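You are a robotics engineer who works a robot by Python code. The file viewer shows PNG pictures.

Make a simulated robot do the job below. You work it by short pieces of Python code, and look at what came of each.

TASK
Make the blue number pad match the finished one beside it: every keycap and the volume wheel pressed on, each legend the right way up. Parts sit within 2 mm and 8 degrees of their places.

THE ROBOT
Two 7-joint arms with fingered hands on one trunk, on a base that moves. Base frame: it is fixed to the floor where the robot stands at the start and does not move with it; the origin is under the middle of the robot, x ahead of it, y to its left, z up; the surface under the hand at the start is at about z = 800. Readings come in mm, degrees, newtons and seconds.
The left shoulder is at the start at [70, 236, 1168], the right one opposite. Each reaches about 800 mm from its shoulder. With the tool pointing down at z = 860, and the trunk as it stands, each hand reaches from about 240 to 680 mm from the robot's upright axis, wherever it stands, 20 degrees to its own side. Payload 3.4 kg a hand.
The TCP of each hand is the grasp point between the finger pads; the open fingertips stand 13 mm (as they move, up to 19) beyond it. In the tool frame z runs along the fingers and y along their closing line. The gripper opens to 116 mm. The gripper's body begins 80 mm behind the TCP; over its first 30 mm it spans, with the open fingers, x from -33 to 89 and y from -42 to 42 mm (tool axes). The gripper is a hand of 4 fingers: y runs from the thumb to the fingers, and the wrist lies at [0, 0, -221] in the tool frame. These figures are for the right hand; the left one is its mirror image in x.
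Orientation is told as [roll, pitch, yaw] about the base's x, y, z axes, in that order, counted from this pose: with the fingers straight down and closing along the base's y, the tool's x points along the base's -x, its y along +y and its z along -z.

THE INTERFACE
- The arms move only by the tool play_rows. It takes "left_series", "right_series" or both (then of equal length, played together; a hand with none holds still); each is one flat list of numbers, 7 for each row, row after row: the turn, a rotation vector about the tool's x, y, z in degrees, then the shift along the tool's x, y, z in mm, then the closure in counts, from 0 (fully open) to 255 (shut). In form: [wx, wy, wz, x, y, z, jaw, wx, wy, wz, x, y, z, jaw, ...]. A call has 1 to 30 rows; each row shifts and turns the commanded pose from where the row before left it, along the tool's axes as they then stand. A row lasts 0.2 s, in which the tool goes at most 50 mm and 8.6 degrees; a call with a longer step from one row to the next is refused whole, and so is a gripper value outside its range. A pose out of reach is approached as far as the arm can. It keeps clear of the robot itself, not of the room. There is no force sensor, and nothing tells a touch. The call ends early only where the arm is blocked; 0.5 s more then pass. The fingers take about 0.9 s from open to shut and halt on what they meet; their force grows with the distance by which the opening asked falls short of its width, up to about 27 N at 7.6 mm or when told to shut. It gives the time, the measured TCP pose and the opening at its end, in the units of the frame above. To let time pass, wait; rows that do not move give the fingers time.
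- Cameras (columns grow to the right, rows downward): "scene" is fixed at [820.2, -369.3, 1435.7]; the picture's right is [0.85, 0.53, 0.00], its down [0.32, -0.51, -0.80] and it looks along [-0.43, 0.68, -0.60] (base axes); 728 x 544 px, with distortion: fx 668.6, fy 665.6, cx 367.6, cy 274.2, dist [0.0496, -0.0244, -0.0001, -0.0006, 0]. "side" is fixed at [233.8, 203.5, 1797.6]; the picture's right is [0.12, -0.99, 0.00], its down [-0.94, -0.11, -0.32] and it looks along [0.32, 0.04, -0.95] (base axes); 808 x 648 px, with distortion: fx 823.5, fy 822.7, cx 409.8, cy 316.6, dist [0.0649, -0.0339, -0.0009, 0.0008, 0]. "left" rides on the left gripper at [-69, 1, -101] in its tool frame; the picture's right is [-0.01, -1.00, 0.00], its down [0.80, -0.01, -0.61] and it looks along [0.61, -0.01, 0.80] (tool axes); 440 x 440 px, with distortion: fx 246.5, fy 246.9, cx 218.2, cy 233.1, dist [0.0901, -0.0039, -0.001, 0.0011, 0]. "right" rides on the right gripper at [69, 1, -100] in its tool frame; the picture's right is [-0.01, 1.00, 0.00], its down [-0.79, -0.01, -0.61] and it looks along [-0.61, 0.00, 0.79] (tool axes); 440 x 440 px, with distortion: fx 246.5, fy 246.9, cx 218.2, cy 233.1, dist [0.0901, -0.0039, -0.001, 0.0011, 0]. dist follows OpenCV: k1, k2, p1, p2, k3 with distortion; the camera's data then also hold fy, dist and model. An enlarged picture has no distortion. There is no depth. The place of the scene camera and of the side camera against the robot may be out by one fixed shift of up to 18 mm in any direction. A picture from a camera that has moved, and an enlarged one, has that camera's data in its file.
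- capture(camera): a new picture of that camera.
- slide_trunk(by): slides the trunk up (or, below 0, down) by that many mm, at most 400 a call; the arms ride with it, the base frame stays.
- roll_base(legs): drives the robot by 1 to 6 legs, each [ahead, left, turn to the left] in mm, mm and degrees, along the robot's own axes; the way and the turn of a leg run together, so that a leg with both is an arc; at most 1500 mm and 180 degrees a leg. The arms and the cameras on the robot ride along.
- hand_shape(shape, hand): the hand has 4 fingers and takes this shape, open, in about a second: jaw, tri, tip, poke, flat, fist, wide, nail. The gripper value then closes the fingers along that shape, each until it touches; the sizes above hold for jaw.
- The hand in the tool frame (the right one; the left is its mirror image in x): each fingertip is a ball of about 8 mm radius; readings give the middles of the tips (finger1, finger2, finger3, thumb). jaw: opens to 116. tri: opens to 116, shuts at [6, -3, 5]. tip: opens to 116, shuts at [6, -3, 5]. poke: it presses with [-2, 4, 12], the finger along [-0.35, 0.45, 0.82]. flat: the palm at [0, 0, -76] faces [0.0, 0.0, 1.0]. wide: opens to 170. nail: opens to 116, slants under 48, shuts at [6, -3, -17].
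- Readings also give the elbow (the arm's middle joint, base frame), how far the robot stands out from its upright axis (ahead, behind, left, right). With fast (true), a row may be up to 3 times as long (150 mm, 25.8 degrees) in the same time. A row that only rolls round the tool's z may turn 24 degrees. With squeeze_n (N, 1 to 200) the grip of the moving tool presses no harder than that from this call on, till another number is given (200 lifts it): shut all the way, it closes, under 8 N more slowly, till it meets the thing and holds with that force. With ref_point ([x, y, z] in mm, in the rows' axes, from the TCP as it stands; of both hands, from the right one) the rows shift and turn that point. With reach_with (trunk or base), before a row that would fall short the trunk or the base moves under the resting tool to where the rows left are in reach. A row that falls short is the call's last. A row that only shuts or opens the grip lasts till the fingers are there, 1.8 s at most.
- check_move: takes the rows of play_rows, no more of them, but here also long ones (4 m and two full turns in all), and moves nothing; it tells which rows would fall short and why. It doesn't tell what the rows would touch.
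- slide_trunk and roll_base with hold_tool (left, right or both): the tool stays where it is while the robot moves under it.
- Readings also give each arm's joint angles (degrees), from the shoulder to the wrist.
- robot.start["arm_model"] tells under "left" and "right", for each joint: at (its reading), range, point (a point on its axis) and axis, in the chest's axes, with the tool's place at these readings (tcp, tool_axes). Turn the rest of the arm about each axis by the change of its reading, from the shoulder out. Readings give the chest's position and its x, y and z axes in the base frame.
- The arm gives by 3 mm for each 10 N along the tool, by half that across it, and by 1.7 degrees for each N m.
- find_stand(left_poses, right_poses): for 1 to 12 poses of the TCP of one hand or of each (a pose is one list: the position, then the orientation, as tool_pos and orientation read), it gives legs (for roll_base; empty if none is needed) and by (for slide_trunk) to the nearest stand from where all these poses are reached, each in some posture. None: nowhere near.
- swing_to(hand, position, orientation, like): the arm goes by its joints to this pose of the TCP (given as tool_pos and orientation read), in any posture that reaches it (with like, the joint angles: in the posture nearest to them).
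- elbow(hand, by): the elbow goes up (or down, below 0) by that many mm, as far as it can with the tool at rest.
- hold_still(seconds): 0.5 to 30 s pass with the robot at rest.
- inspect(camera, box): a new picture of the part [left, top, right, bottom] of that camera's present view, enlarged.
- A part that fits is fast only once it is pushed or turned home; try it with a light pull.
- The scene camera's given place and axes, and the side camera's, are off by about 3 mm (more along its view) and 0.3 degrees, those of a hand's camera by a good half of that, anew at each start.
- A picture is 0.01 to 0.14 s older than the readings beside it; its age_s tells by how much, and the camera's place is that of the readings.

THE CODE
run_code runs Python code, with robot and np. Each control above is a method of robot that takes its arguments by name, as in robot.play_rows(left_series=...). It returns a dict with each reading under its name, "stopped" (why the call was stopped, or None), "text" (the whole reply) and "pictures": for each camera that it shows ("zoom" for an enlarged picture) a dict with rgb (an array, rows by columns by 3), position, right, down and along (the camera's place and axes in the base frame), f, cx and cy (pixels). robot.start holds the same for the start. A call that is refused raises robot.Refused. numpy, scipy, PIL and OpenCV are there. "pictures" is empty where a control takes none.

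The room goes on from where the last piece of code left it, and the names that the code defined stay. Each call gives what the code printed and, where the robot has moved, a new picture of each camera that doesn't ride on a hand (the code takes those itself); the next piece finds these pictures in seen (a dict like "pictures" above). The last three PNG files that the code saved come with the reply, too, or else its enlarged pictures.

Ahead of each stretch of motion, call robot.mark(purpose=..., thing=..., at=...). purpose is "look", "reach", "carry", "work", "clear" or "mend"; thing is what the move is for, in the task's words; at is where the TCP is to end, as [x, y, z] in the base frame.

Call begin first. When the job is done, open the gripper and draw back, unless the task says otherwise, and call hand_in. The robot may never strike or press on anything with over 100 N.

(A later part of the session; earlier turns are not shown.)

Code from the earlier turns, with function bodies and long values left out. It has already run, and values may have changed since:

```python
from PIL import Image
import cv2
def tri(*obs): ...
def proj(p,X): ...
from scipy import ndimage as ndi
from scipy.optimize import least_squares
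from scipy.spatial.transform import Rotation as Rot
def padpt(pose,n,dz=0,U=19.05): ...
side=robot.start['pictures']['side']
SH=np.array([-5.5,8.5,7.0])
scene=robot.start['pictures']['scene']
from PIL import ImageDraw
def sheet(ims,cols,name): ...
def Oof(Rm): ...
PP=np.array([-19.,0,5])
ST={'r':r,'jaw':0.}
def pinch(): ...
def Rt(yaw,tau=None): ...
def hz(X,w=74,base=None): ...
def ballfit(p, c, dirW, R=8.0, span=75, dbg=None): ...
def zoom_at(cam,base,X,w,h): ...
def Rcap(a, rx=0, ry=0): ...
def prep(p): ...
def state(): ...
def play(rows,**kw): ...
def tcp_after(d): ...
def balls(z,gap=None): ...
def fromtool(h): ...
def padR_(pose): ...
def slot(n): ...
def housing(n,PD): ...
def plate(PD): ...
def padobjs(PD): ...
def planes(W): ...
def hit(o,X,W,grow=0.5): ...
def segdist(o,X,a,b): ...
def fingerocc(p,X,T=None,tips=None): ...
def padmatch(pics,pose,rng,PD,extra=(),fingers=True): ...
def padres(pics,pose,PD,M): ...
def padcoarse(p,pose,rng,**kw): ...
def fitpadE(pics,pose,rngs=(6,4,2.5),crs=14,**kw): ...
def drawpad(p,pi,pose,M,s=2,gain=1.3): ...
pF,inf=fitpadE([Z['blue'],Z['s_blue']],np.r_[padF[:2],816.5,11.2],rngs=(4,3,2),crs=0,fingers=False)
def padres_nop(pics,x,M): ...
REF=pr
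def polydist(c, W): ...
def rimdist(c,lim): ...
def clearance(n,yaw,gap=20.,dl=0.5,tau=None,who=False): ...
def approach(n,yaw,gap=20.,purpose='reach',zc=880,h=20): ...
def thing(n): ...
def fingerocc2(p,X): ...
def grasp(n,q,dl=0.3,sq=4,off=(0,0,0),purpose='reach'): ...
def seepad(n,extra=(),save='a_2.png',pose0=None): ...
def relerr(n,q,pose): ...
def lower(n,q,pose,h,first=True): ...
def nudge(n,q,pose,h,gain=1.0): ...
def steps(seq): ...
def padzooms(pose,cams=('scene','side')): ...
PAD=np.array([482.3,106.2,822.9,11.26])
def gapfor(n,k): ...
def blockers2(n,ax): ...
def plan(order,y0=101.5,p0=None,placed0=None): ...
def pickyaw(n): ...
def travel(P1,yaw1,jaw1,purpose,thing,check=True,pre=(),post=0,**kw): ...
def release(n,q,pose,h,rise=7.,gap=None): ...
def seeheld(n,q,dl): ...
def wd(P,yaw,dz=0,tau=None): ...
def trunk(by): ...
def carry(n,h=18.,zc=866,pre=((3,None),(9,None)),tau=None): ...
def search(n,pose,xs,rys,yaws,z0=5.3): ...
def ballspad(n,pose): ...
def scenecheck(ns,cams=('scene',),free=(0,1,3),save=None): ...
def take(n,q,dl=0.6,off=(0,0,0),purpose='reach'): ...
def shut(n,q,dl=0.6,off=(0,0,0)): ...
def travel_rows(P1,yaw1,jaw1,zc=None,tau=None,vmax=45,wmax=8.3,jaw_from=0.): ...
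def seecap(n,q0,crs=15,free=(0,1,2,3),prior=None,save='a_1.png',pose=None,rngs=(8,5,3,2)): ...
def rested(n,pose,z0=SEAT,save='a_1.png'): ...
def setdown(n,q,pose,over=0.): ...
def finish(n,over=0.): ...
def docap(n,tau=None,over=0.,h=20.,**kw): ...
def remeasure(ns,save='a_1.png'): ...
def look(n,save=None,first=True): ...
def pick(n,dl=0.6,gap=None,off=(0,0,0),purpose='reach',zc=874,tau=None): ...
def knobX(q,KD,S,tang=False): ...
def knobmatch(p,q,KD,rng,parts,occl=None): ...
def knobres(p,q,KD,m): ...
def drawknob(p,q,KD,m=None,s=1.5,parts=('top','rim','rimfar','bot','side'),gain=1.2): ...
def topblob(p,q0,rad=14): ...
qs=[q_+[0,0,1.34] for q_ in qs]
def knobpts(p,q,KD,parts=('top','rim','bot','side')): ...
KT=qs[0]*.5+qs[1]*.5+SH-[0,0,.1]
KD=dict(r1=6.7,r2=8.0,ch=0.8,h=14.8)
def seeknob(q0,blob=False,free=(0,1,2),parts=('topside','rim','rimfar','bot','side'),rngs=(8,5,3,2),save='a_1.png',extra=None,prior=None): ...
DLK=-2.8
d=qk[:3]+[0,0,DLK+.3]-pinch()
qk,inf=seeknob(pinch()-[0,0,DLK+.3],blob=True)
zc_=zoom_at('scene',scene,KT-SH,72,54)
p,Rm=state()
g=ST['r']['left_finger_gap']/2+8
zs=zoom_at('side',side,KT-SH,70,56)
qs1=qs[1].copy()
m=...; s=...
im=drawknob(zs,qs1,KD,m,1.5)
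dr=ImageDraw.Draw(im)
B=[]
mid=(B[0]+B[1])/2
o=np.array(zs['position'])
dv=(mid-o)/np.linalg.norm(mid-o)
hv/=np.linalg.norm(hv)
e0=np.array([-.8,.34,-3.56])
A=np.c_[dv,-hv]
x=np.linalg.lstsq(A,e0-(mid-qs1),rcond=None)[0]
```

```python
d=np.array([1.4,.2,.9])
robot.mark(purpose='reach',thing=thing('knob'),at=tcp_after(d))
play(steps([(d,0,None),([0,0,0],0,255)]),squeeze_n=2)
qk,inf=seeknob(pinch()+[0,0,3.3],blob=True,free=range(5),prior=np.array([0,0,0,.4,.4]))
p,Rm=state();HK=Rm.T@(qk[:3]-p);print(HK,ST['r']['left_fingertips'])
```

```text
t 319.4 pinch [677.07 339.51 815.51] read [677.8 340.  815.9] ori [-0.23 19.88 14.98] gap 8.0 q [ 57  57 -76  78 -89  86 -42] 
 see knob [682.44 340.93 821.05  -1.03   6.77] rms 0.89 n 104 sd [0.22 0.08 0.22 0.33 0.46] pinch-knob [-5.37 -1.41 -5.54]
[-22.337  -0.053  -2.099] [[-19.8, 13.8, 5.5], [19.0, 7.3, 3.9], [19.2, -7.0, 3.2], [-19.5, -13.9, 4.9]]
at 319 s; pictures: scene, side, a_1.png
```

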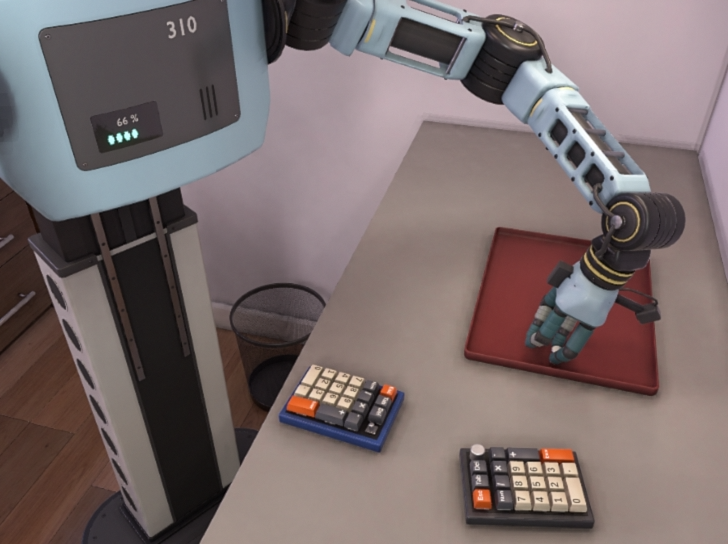

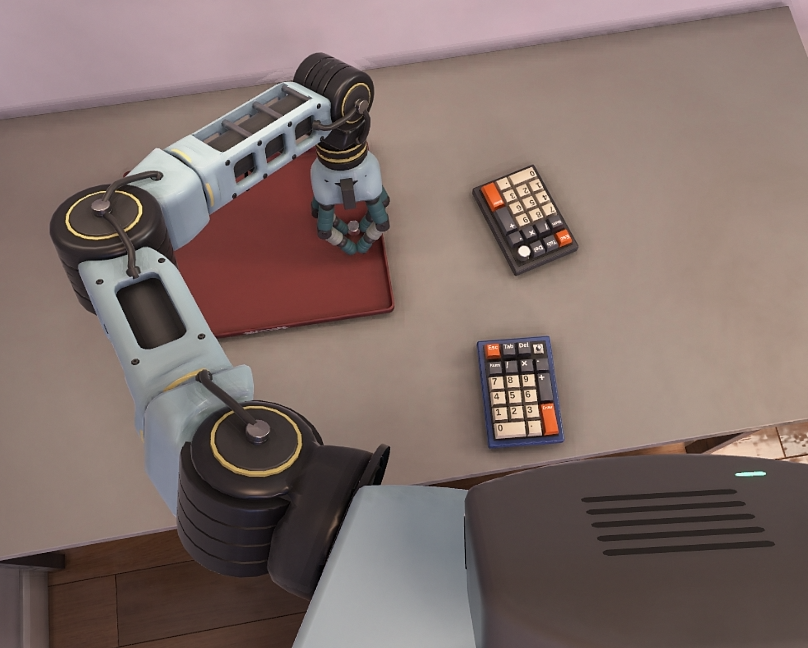

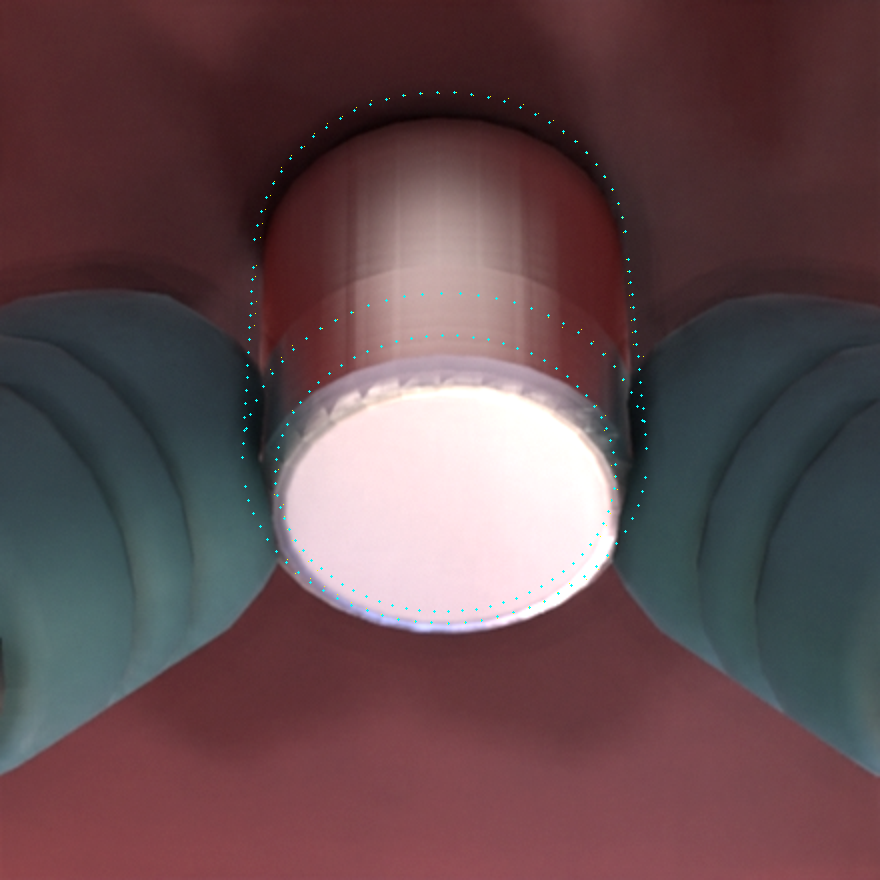

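```python
def seeknob2(q0,crs=2.0,**kw):
    q0=np.array(list(q0)+[0]*(5-len(q0)),float);z=hz(q0[:3]-[0,0,6],80,ST['pic']);best=None
    im=prep(z).mean(-1);gy,gx=np.gradient(ndi.gaussian_filter(im,1.2));S=knobpts(z,q0,KD,('rim','rimfar','bot','side','topside'));X,T=knobX(q0,KD,S,True);ok=~fingerocc2(z,X);X=X[ok];T=T[ok]
    uv=proj(z,X);d=proj(z,X+.1*T)-uv;d/=np.linalg.norm(d,axis=1)[:,None]
    for a in np.arange(-crs,crs+.01,.15):
        for b in np.arange(-crs,crs+.01,.15):
            sh=a*np.array(z['right'])+b*np.array(z['down']);u=proj(z,X+sh)
            G=np.abs(-d[:,1]*ndi.map_coordinates(gx,[u[:,1],u[:,0]],order=1)+d[:,0]*ndi.map_coordinates(gy,[u[:,1],u[:,0]],order=1));sc=np.sqrt(G).sum()
            if best is None or sc>best[0]: best=(sc,sh)
    q0[:3]+=best[1];return seeknob(q0,rngs=(4,3,2),**kw)
qk,inf=seeknob2(pinch()+[0,0,3.0])
qk2,inf=seeknob(qk,free=range(5),prior=np.array([0,0,0,.4,.4]),rngs=(3,2),save=None)
p,Rm=state();HK=Rm.T@(qk[:3]-p);print(HK)
zs=zoom_at('side',side,KT-SH,70,56);drawknob(zs,qs1,KD,None,1.2).save('a_0.png')
```

```text
see knob [678.   339.73 818.36   0.     0.  ] rms 0.60 n 106 sd [0.14 0.05 0.16] pinch-knob [-0.93 -0.22 -2.85]
 see knob [677.93 339.62 818.29   0.79  -0.36] rms 0.35 n 106 sd [0.14 0.04 0.15 0.19 0.21] pinch-knob [-0.86 -0.11 -2.79]
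[-18.932  -0.043   1.991]
at 319 s; pictures: a_1.png, a_0.png
```

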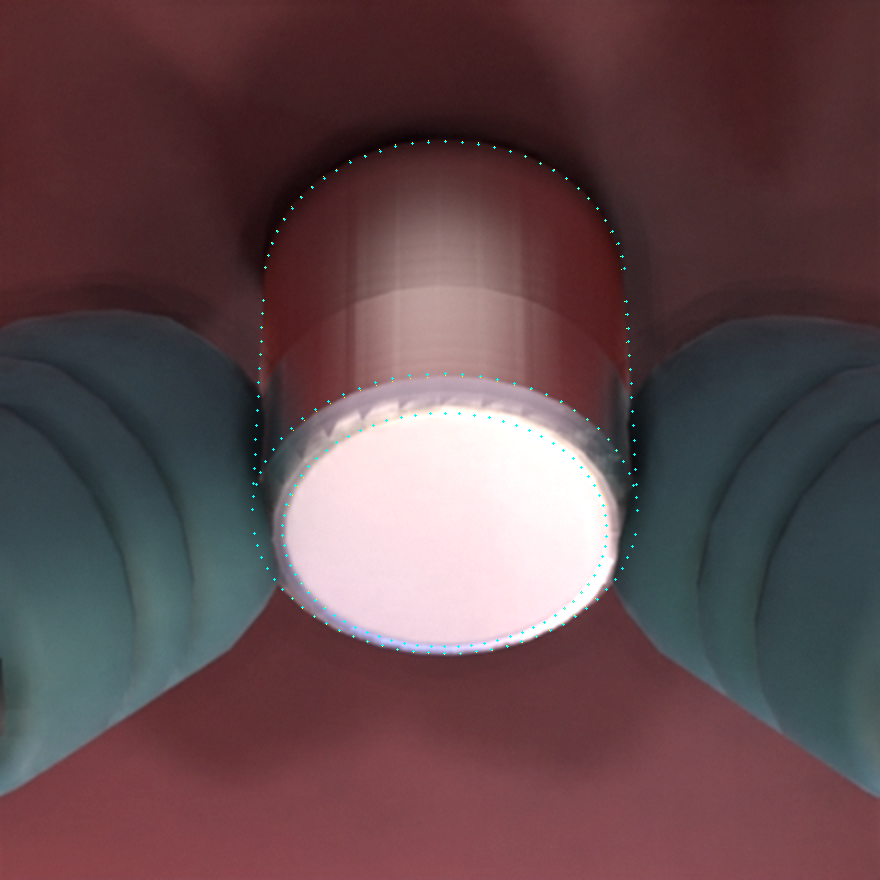

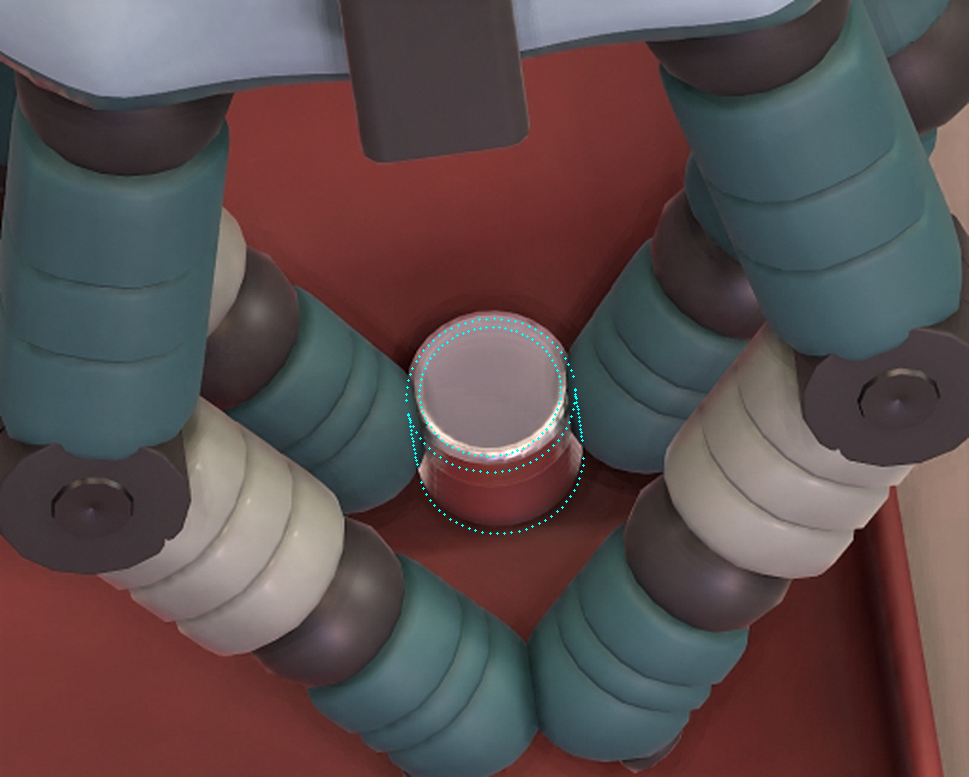

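```python
def knobhull(q):
    q=np.array(list(q)+[0]*(5-len(q)),float);V=np.array([[i*7.6,j*7.6,z] for z in (-14.8,-7,0) for i,j in ((1,1),(-1,1),(-1,-1),(1,-1))],float)
    return V@Rcap(Oof(state()[1])[2],0,0).T+q[:3]
YK=PAD[3]-46.5
P1=padpt(PAD,'knob',25.)-Rt(YK,20)@(HK-PP)
travel(P1,YK,255,'carry',thing('knob'),zc=868,pre=((3,None),(9,None)),tau=20)
p,Rm=state();q0=p+Rm@HK
pose,inf=seepad('knob',extra=[knobhull(q0)],save='a_2.png')
qk,inf=seeknob2(q0,free=range(5),prior=np.array([0,0,0,.4,.4]))
def kerr(q,pose):
    Rp=Rcap(pose[3]).T;d=Rp@(q[:3]-padpt(pose,'knob'));db=Rp@(q[:3]-Rcap(0,q[3],q[4])[:,2]*14.8-padpt(pose,'knob'));print(' ERR top',d.round(2),'bottom',db.round(2));return d,db
kerr(qk,pose);print(Rm.T@(qk[:3]-p),ST['r']['left_fingertips'])
```

```text
t 322.4 pinch [538.24  90.84 843.38] read [537.8  87.1 844.5] ori [  0.12  19.79 -35.02] gap 8.2 q [  64   24  -86   94 -100   97  -39] 
 pad [482.45 108.54 822.1   11.41] rms 0.64 n 1284 sd [0.03 0.03 0.03 0.03]
 see knob [539.37  89.56 846.31   0.01  -0.56] rms 0.50 n 108 sd [0.11 0.09 0.16 0.21 0.21] pinch-knob [-1.13  1.28 -2.93]
 ERR top [ 0.6  -1.29 24.21] bottom [ 0.74 -1.32  9.41]
[-19.568  -0.389   1.683] [[-19.8, 13.8, 5.5], [19.0, 7.3, 3.9], [19.2, -7.0, 3.2], [-19.5, -13.9, 4.9]]
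at 322 s; pictures: scene, side, a_2.png, a_1.png
```

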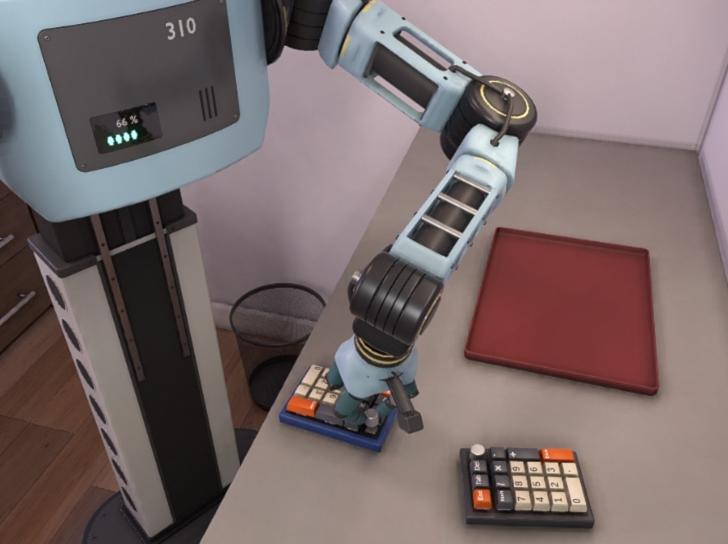

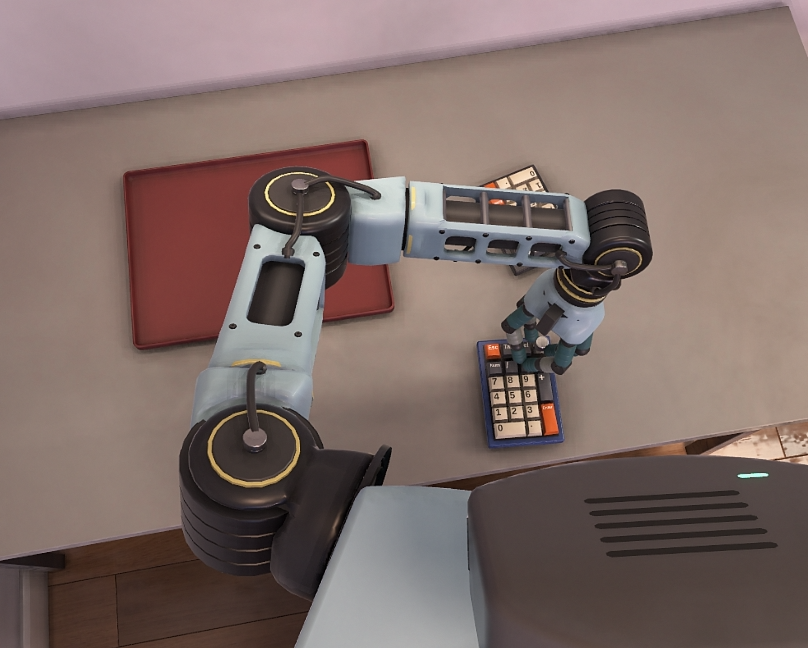

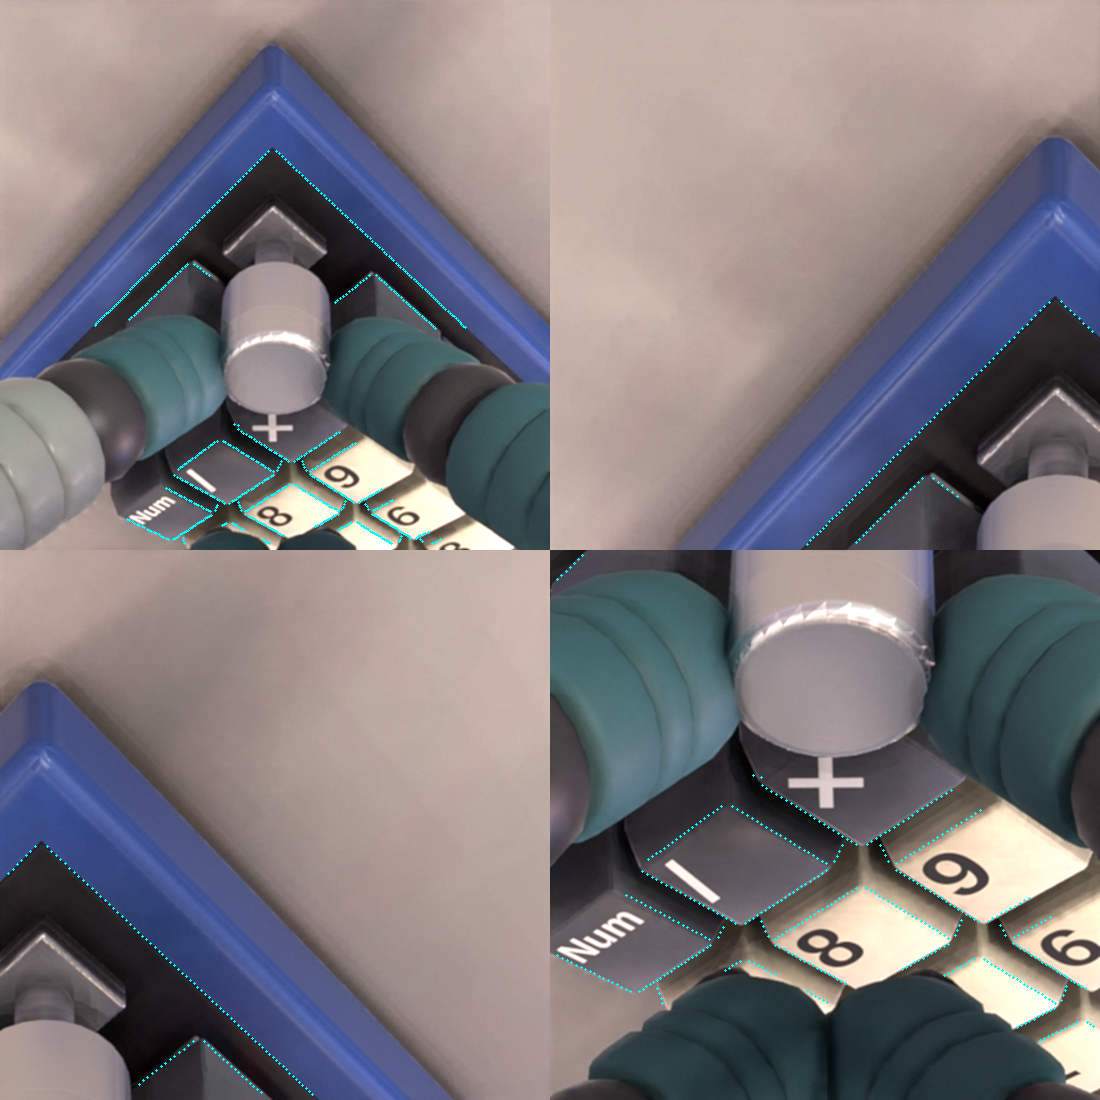

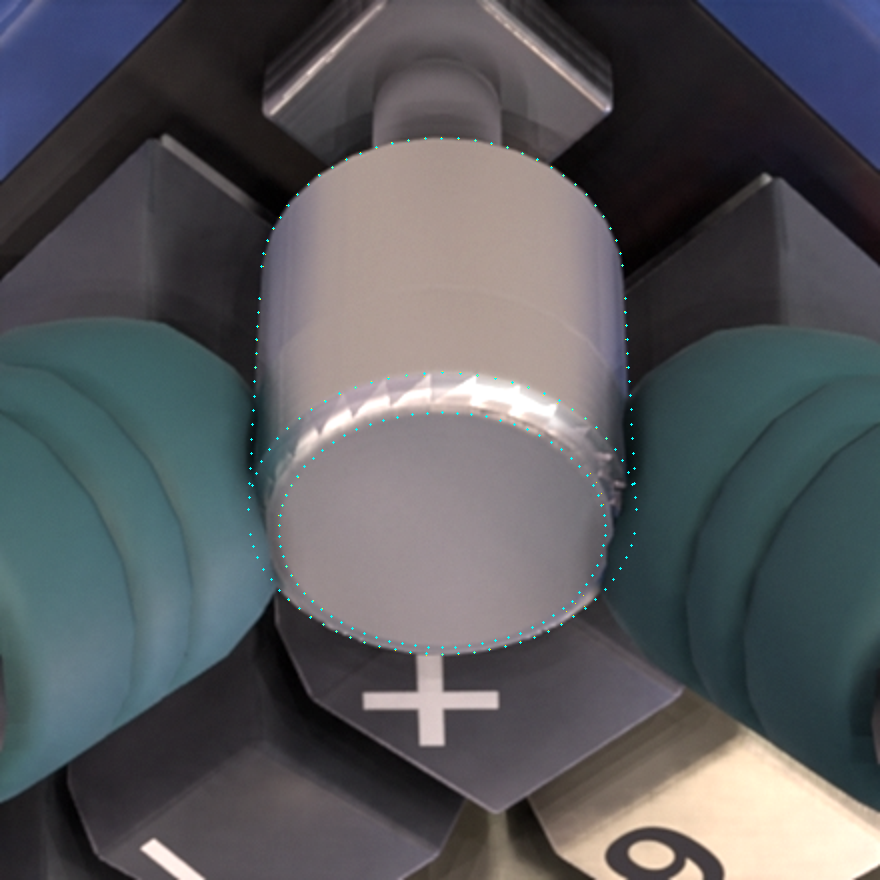

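```python
def teal(p):
    T=cv2.GaussianBlur(p['rgb'],(0,0),1.0).astype(float);return (T[...,1]+T[...,2])/2-T[...,0]>3
def fixedknob(dpad,save='a_0.png',parts=(('rim','rimfar','bot','side'),('rim','rimfar','topside')),rngs=(8,5,3,2)):
    q=padpt(pF,'knob')+Rcap(pF[3])@np.array(dpad,float)
    Z=[zoom_at('scene',scene,q-[0,0,9],60,45),zoom_at('side',side,q-[0,0,6],50,40)];Q=[q.copy(),q.copy()]
    for rng in rngs:
        Ms=[knobmatch(z,q_,KD,rng,pp) for z,q_,pp in zip(Z,Q,parts)]
        for i in range(2):
            Q[i][:2]=least_squares(lambda x:knobres(Z[i],np.r_[x,Q[i][2]],KD,Ms[i]),Q[i][:2],loss='soft_l1',f_scale=.5).x
    X,e=tri(*[(z,proj(z,q_)[0]) for z,q_ in zip(Z,Q)])
    print(' fixed',(Rcap(pF[3]).T@(X-padpt(pF,'knob'))).round(2),e,[len(m['w']) for m in Ms])
    if save: sheet([drawknob(z,q_,KD,m,1.2).crop((70,0,800,650)) for z,q_,m in zip(Z,Q,Ms)],2,save)
    return X
X=fixedknob([.6,-1.3,24.2])
print(Rcap(REF[3]).T@(qs[2]-padpt(REF,'knob')))
```

```text
fixed [ 0.63 -1.24 24.1 ] [0.17, 0.17] [87, 74]
[-0.117  0.148 10.748]
at 322 s; pictures: a_0.png
```

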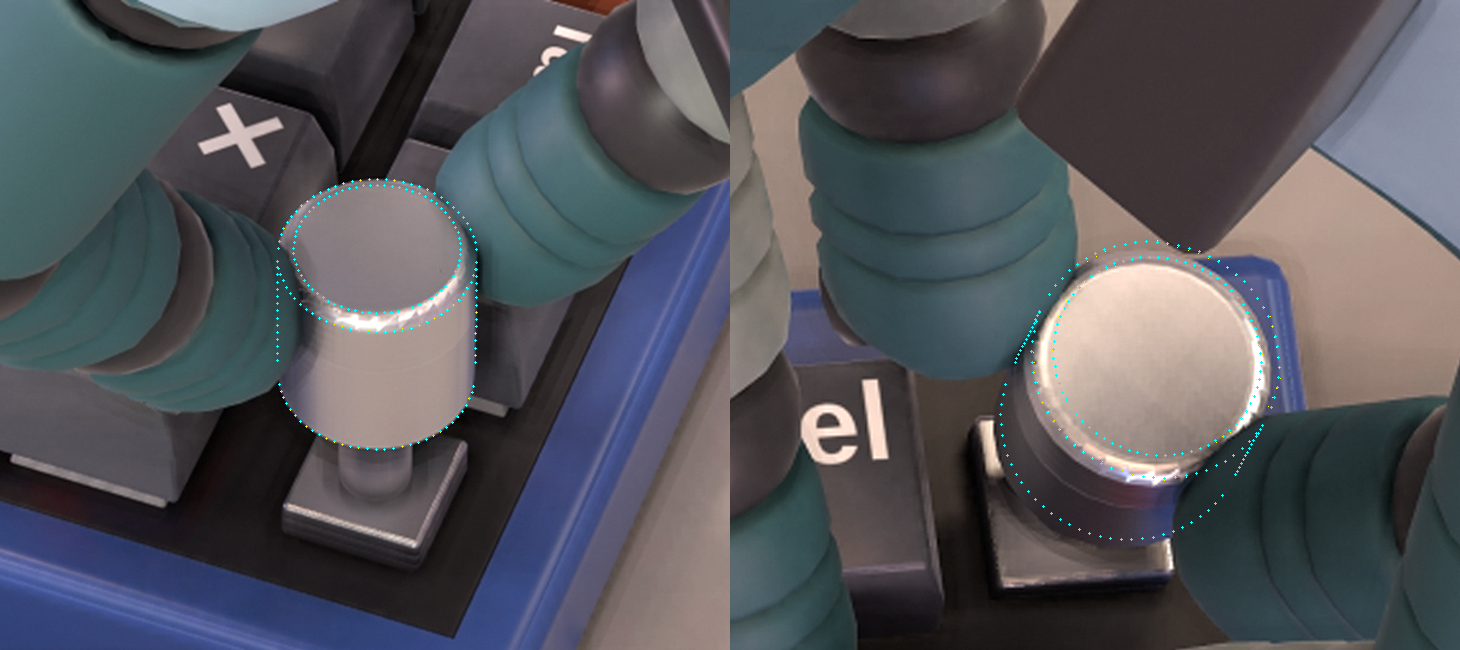

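```python
def kcoarse(z,q0,parts,crs=1.5):
    q0=np.array(list(q0)+[0]*(5-len(q0)),float);best=None
    im=prep(z).mean(-1);gy,gx=np.gradient(ndi.gaussian_filter(im,1.2));S=knobpts(z,q0,KD,parts);X,T=knobX(q0,KD,S,True)
    uv=proj(z,X);d=proj(z,X+.1*T)-uv;d/=np.linalg.norm(d,axis=1)[:,None]
    for a in np.arange(-crs,crs+.01,.1):
        for b in np.arange(-crs,crs+.01,.1):
            sh=np.array([a,b,0]);u=proj(z,X+sh)
            G=np.abs(-d[:,1]*ndi.map_coordinates(gx,[u[:,1],u[:,0]],order=1)+d[:,0]*ndi.map_coordinates(gy,[u[:,1],u[:,0]],order=1));sc=np.sqrt(G).sum()
            if best is None or sc>best[0]: best=(sc,sh)
    return q0[:3]+best[1]
def fixedknob(dpad,save='a_0.png',parts=(('rim','rimfar','bot','side'),('rim','rimfar','top','bot')),rngs=(3,2)):
    q=padpt(pF,'knob')+Rcap(pF[3])@np.array(dpad,float)
    Z=[zoom_at('scene',scene,q-[0,0,9],60,45),zoom_at('side',side,q-[0,0,6],50,40)];Q=[kcoarse(z,q,pp) for z,pp in zip(Z,parts)]
    for rng in rngs:
        Ms=[knobmatch(z,q_,KD,rng,pp) for z,q_,pp in zip(Z,Q,parts)]
        for i in range(2):
            Q[i][:2]=least_squares(lambda x:knobres(Z[i],np.r_[x,Q[i][2]],KD,Ms[i]),Q[i][:2],loss='soft_l1',f_scale=.5).x
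    X,e=tri(*[(z,proj(z,q_)[0]) for z,q_ in zip(Z,Q)])
    print(' fixed',(Rcap(pF[3]).T@(X-padpt(pF,'knob'))).round(2),e,[len(m['w']) for m in Ms],[(Rcap(pF[3]).T@(q_-padpt(pF,'knob'))).round(2) for q_ in Q])
    if save: sheet([drawknob(z,q_,KD,m,1.2).crop((70,0,800,650)) for z,q_,m in zip(Z,Q,Ms)],2,save)
    return X
X=fixedknob([.6,-1.3,24.2])
scenecheck(['Enter','0','.','1','2'],cams=('scene','side'))
```

```text
fixed [ 0.37 -0.79 23.48] [0.27, 0.27] [87, 147] [array([ 0.82, -1.28, 24.2 ]), array([-0.1 , -0.76, 24.2 ])]
Enter [('scene', [0.56, 0.22, 5.3], np.float64(2.56), 0.4, 224), ('side', [-0.19, -0.3, 5.3], np.float64(2.53), 0.67, 314)]
0 [('scene', [0.42, -0.09, 5.3], np.float64(0.07), 0.28, 159), ('side', [-0.35, -0.28, 5.3], np.float64(0.07), 0.74, 316)]
. [('scene', [0.37, 0.12, 5.3], np.float64(0.08), 0.23, 96), ('side', [-0.39, -0.26, 5.3], np.float64(-0.08), 0.6, 188)]
1 [('scene', [0.4, 0.19, 5.3], np.float64(-0.01), 0.15, 42), ('side', [-0.37, 0.04, 5.3], np.float64(0.08), 0.62, 185)]
2 [('scene', [0.42, 0.14, 5.3], np.float64(0.13), 0.25, 81), ('side', [-0.29, -0.08, 5.3], np.float64(0.09), 0.59, 188)]
at 322 s; pictures: a_0.png
```

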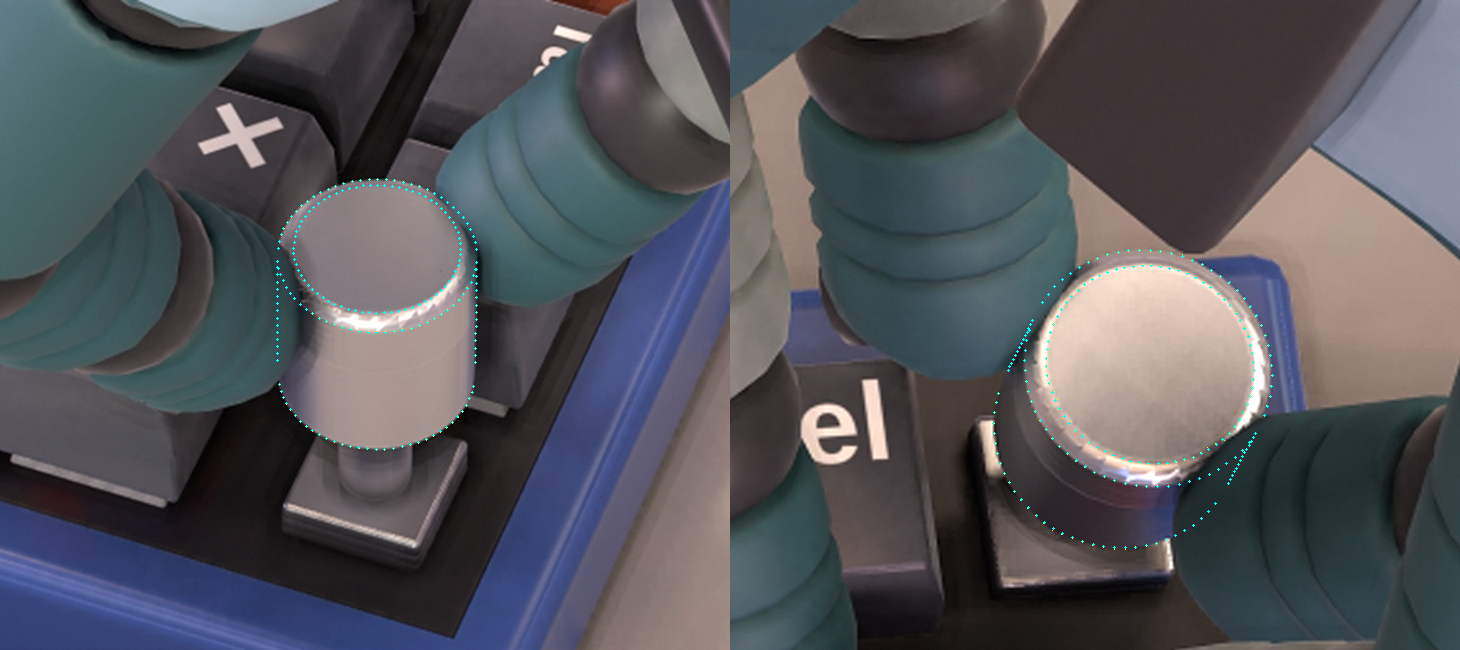

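```python
KB=np.array([.35,-.47,.65])
e=np.array([.35,-.84,23.55]);v=Rcap(pose[3])@np.array([-e[0],-e[1],19.3-e[2]])
robot.mark(purpose='carry',thing=thing('knob'),at=tcp_after(v))
play(steps([([v[0]*.8,v[1]*.8,v[2]*.55],0,None),([v[0]*.2,v[1]*.2,v[2]*.45],0,None)]))
HK=Rm.T@(qk[:3]-p);p,Rm=state();q0=p+Rm@HK
pose,inf=seepad('knob',extra=[knobhull(q0)],save=None)
qk,inf=seeknob2(q0,crs=1.,free=range(5),prior=np.array([0,0,0,.4,.4]))
d,db=kerr(qk,pose);print(d-KB,db-KB,Rm.T@(qk[:3]-p))
X=fixedknob(d-KB)
```

```text
t 323.2 pinch [537.89  91.04 839.42] read [537.7  88.6 840.5] ori [  0.19  19.75 -35.04] gap 8.2 q [  63   24  -87   94 -100   97  -40] 
 pad [482.84 107.82 822.21  11.38] rms 0.65 n 1249 sd [0.03 0.03 0.04 0.03]
 see knob [539.01  89.77 842.33   0.07  -0.6 ] rms 0.41 n 107 sd [0.11 0.09 0.16 0.21 0.21] pinch-knob [-1.12  1.27 -2.91]
 ERR top [ 0.08 -0.2  20.12] bottom [ 0.23 -0.21  5.32]
[-0.274  0.268 19.471] [-0.12   0.255  4.672] [-19.563  -0.386   1.703]
 fixed [-0.13  0.31 19.35] [0.25, 0.25] [87, 148] [array([ 0.12,  0.29, 19.47]), array([-0.41,  0.23, 19.47])]
at 323 s; pictures: scene, side, a_1.png, a_0.png
```

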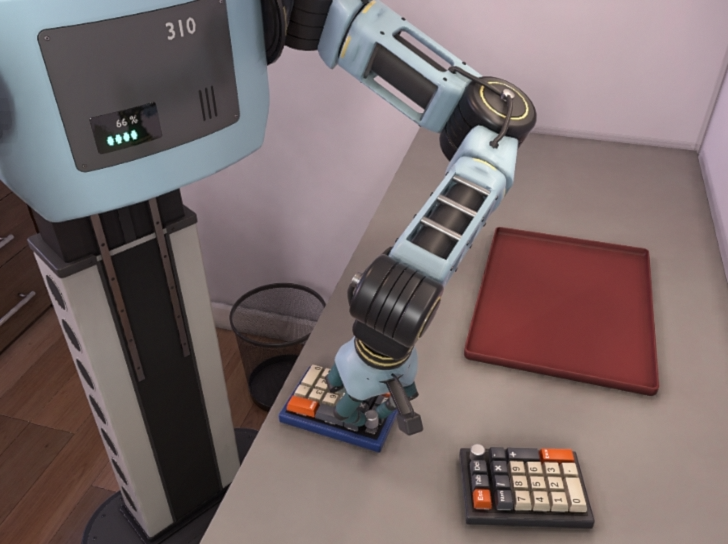

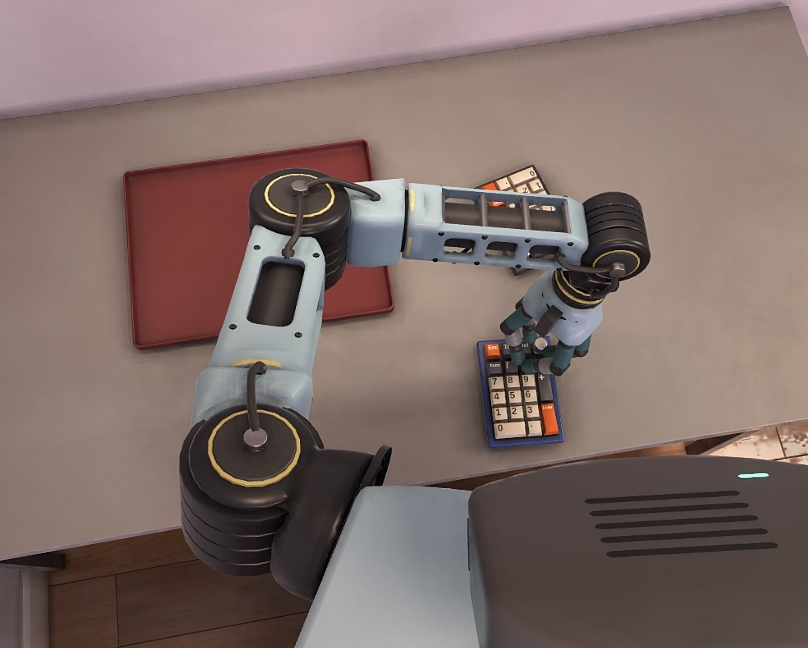

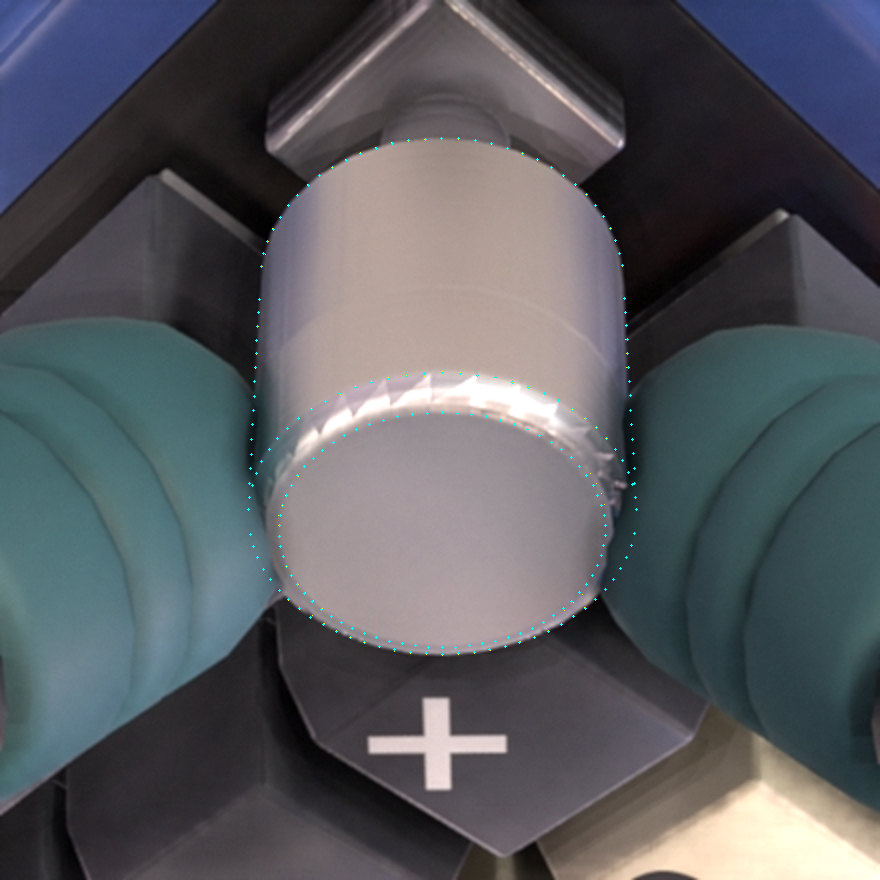

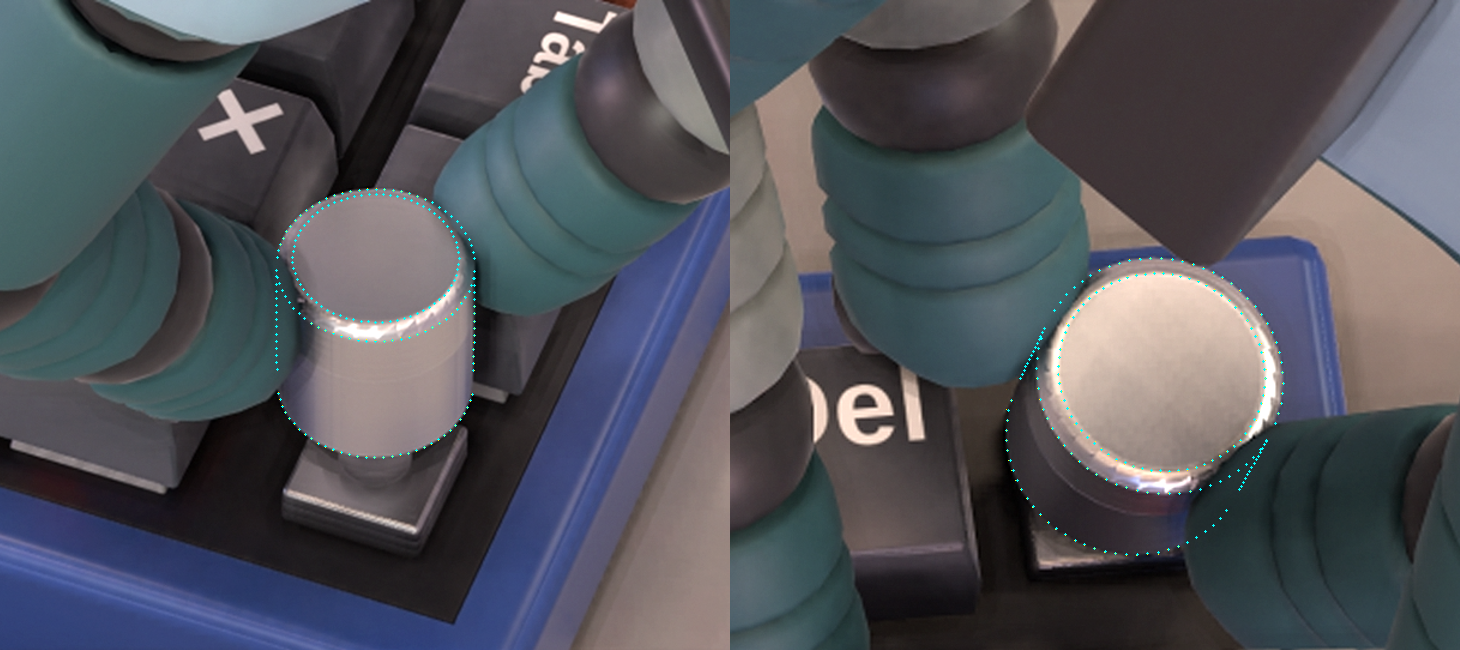

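```python
v=Rcap(pose[3])@np.array([.1,-.2,-4.8])
robot.mark(purpose='carry',thing=thing('knob'),at=tcp_after(v))
play(steps([([v[0],v[1],v[2]*.35],0,None),([0,0,v[2]*.35],0,None),([0,0,v[2]*.3],0,None)]))
p,Rm=state();q0=p+Rm@HK
pose,inf=seepad('knob',extra=[knobhull(q0)],save=None)
qk,inf=seeknob2(q0,crs=2.,free=range(5),prior=np.array([0,0,0,.4,.4]))
d,db=kerr(qk,pose);print(d-KB,db-KB,Rm.T@(qk[:3]-p))
X=fixedknob(d-KB)
```

```text
t 324.0 pinch [540.22  89.44 835.94] read [537.9  88.7 837.6] ori [  0.23  19.62 -35.08] gap 8.2 q [  63   24  -87   93 -100   96  -40] 
 pad [483.92 106.99 821.97  11.33] rms 0.53 n 1057 sd [0.03 0.03 0.04 0.03]
 see knob [540.66  88.59 838.32   0.36   0.18] rms 0.61 n 103 sd [0.14 0.11 0.17 0.32 0.35] pinch-knob [-0.45  0.85 -2.38]
 ERR top [ 0.58 -0.62 16.35] bottom [ 0.56 -0.51  1.55]
[ 0.235 -0.146 15.702] [ 0.208 -0.045  0.903] [-19.005  -0.425   2.47 ]
 fixed [ 0.69 -0.69 16.56] [0.18, 0.18] [86, 144] [array([ 0.59,  0.06, 15.7 ]), array([ 0.77, -0.91, 15.7 ])]
at 324 s; pictures: scene, side, a_1.png, a_0.png
```

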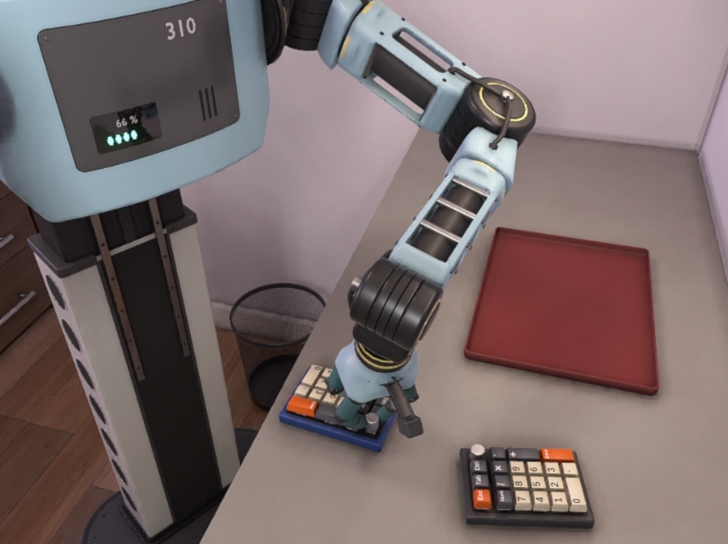

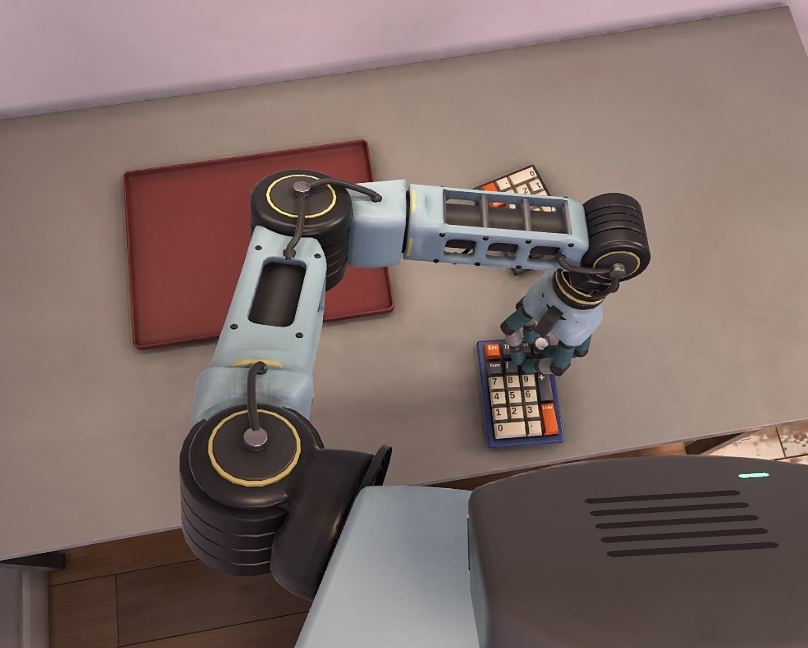

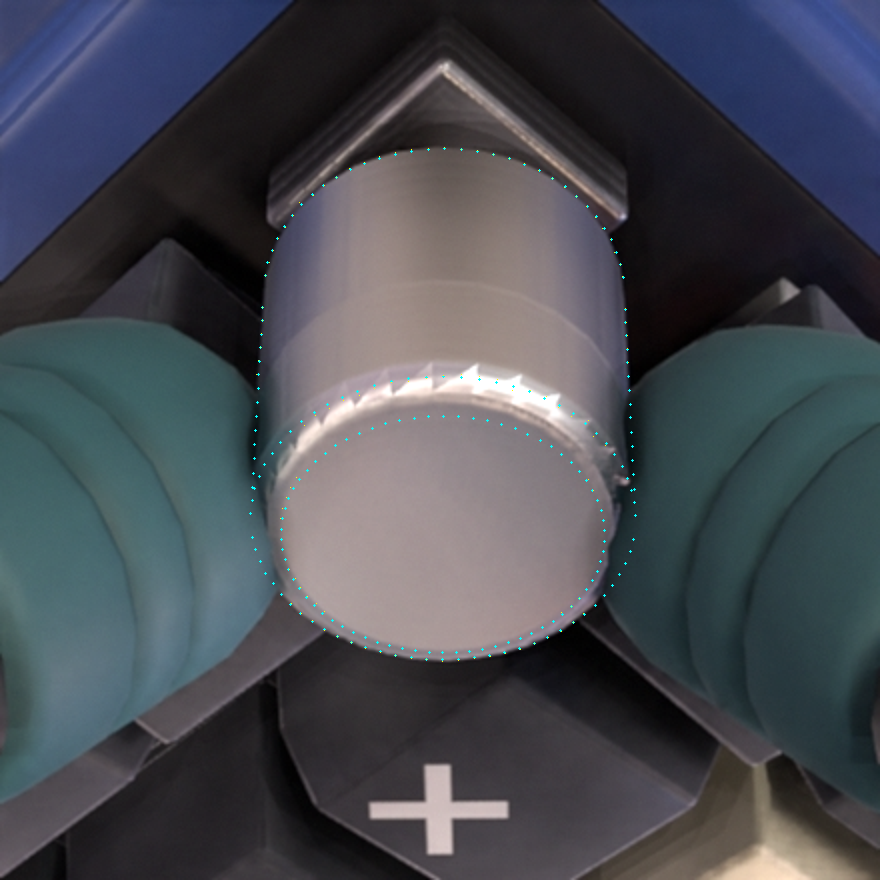

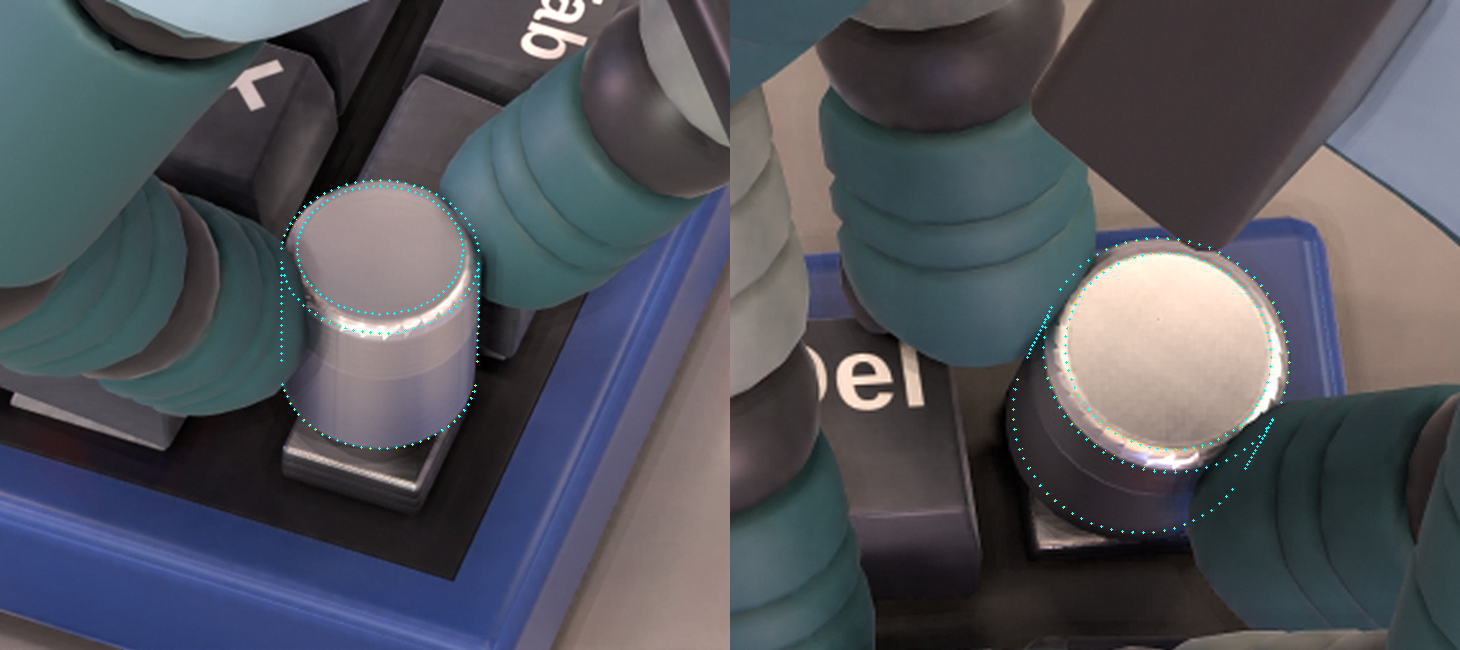

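```python
c=padpt(pF,'knob',3)+Rcap(pF[3])@np.array([-8,6,0])
z1=zoom_at('scene',scene,c,84,63);z2=zoom_at('side',side,c,80,64)
Image.fromarray(np.clip(z1['rgb']*1.3,0,255).astype(np.uint8)).resize((1456,1088),Image.BICUBIC).save('a_0.png')
Image.fromarray(np.clip(z2['rgb']*1.3,0,255).astype(np.uint8)).resize((1212,972),Image.BICUBIC).save('a_1.png')
z3=hz(qk[:3]-[0,0,8],150,ST['pic']);Image.fromarray(np.clip(z3['rgb']*1.3,0,255).astype(np.uint8)).resize((1100,1100),Image.BICUBIC).save('a_2.png')
qq=qk.copy();qq[3:]=Rot.from_rotvec(np.radians(4)*np.array([-np.sin(np.radians(-35)),np.cos(np.radians(-35)),0])).as_euler('xyz',degrees=True)[:2]
q2,inf=seeknob(qq,free=range(5),prior=np.array([0,0,0,.1,.1]),rngs=(6,4,3,2),save=None);kerr(q2,pose);print(ST['r']['left_fingertips'])
```

```text
see knob [540.7   88.47 838.37   0.9    0.24] rms 0.56 n 104 sd [0.13 0.1  0.16 0.27 0.33] pinch-knob [-0.49  0.97 -2.44]
 ERR top [ 0.6  -0.74 16.41] bottom [ 0.58 -0.5   1.61]
[[-19.8, 13.8, 5.5], [19.0, 7.3, 3.9], [19.2, -7.0, 3.2], [-19.5, -13.9, 4.9]]
at 324 s; pictures: a_0.png, a_1.png, a_2.png
```

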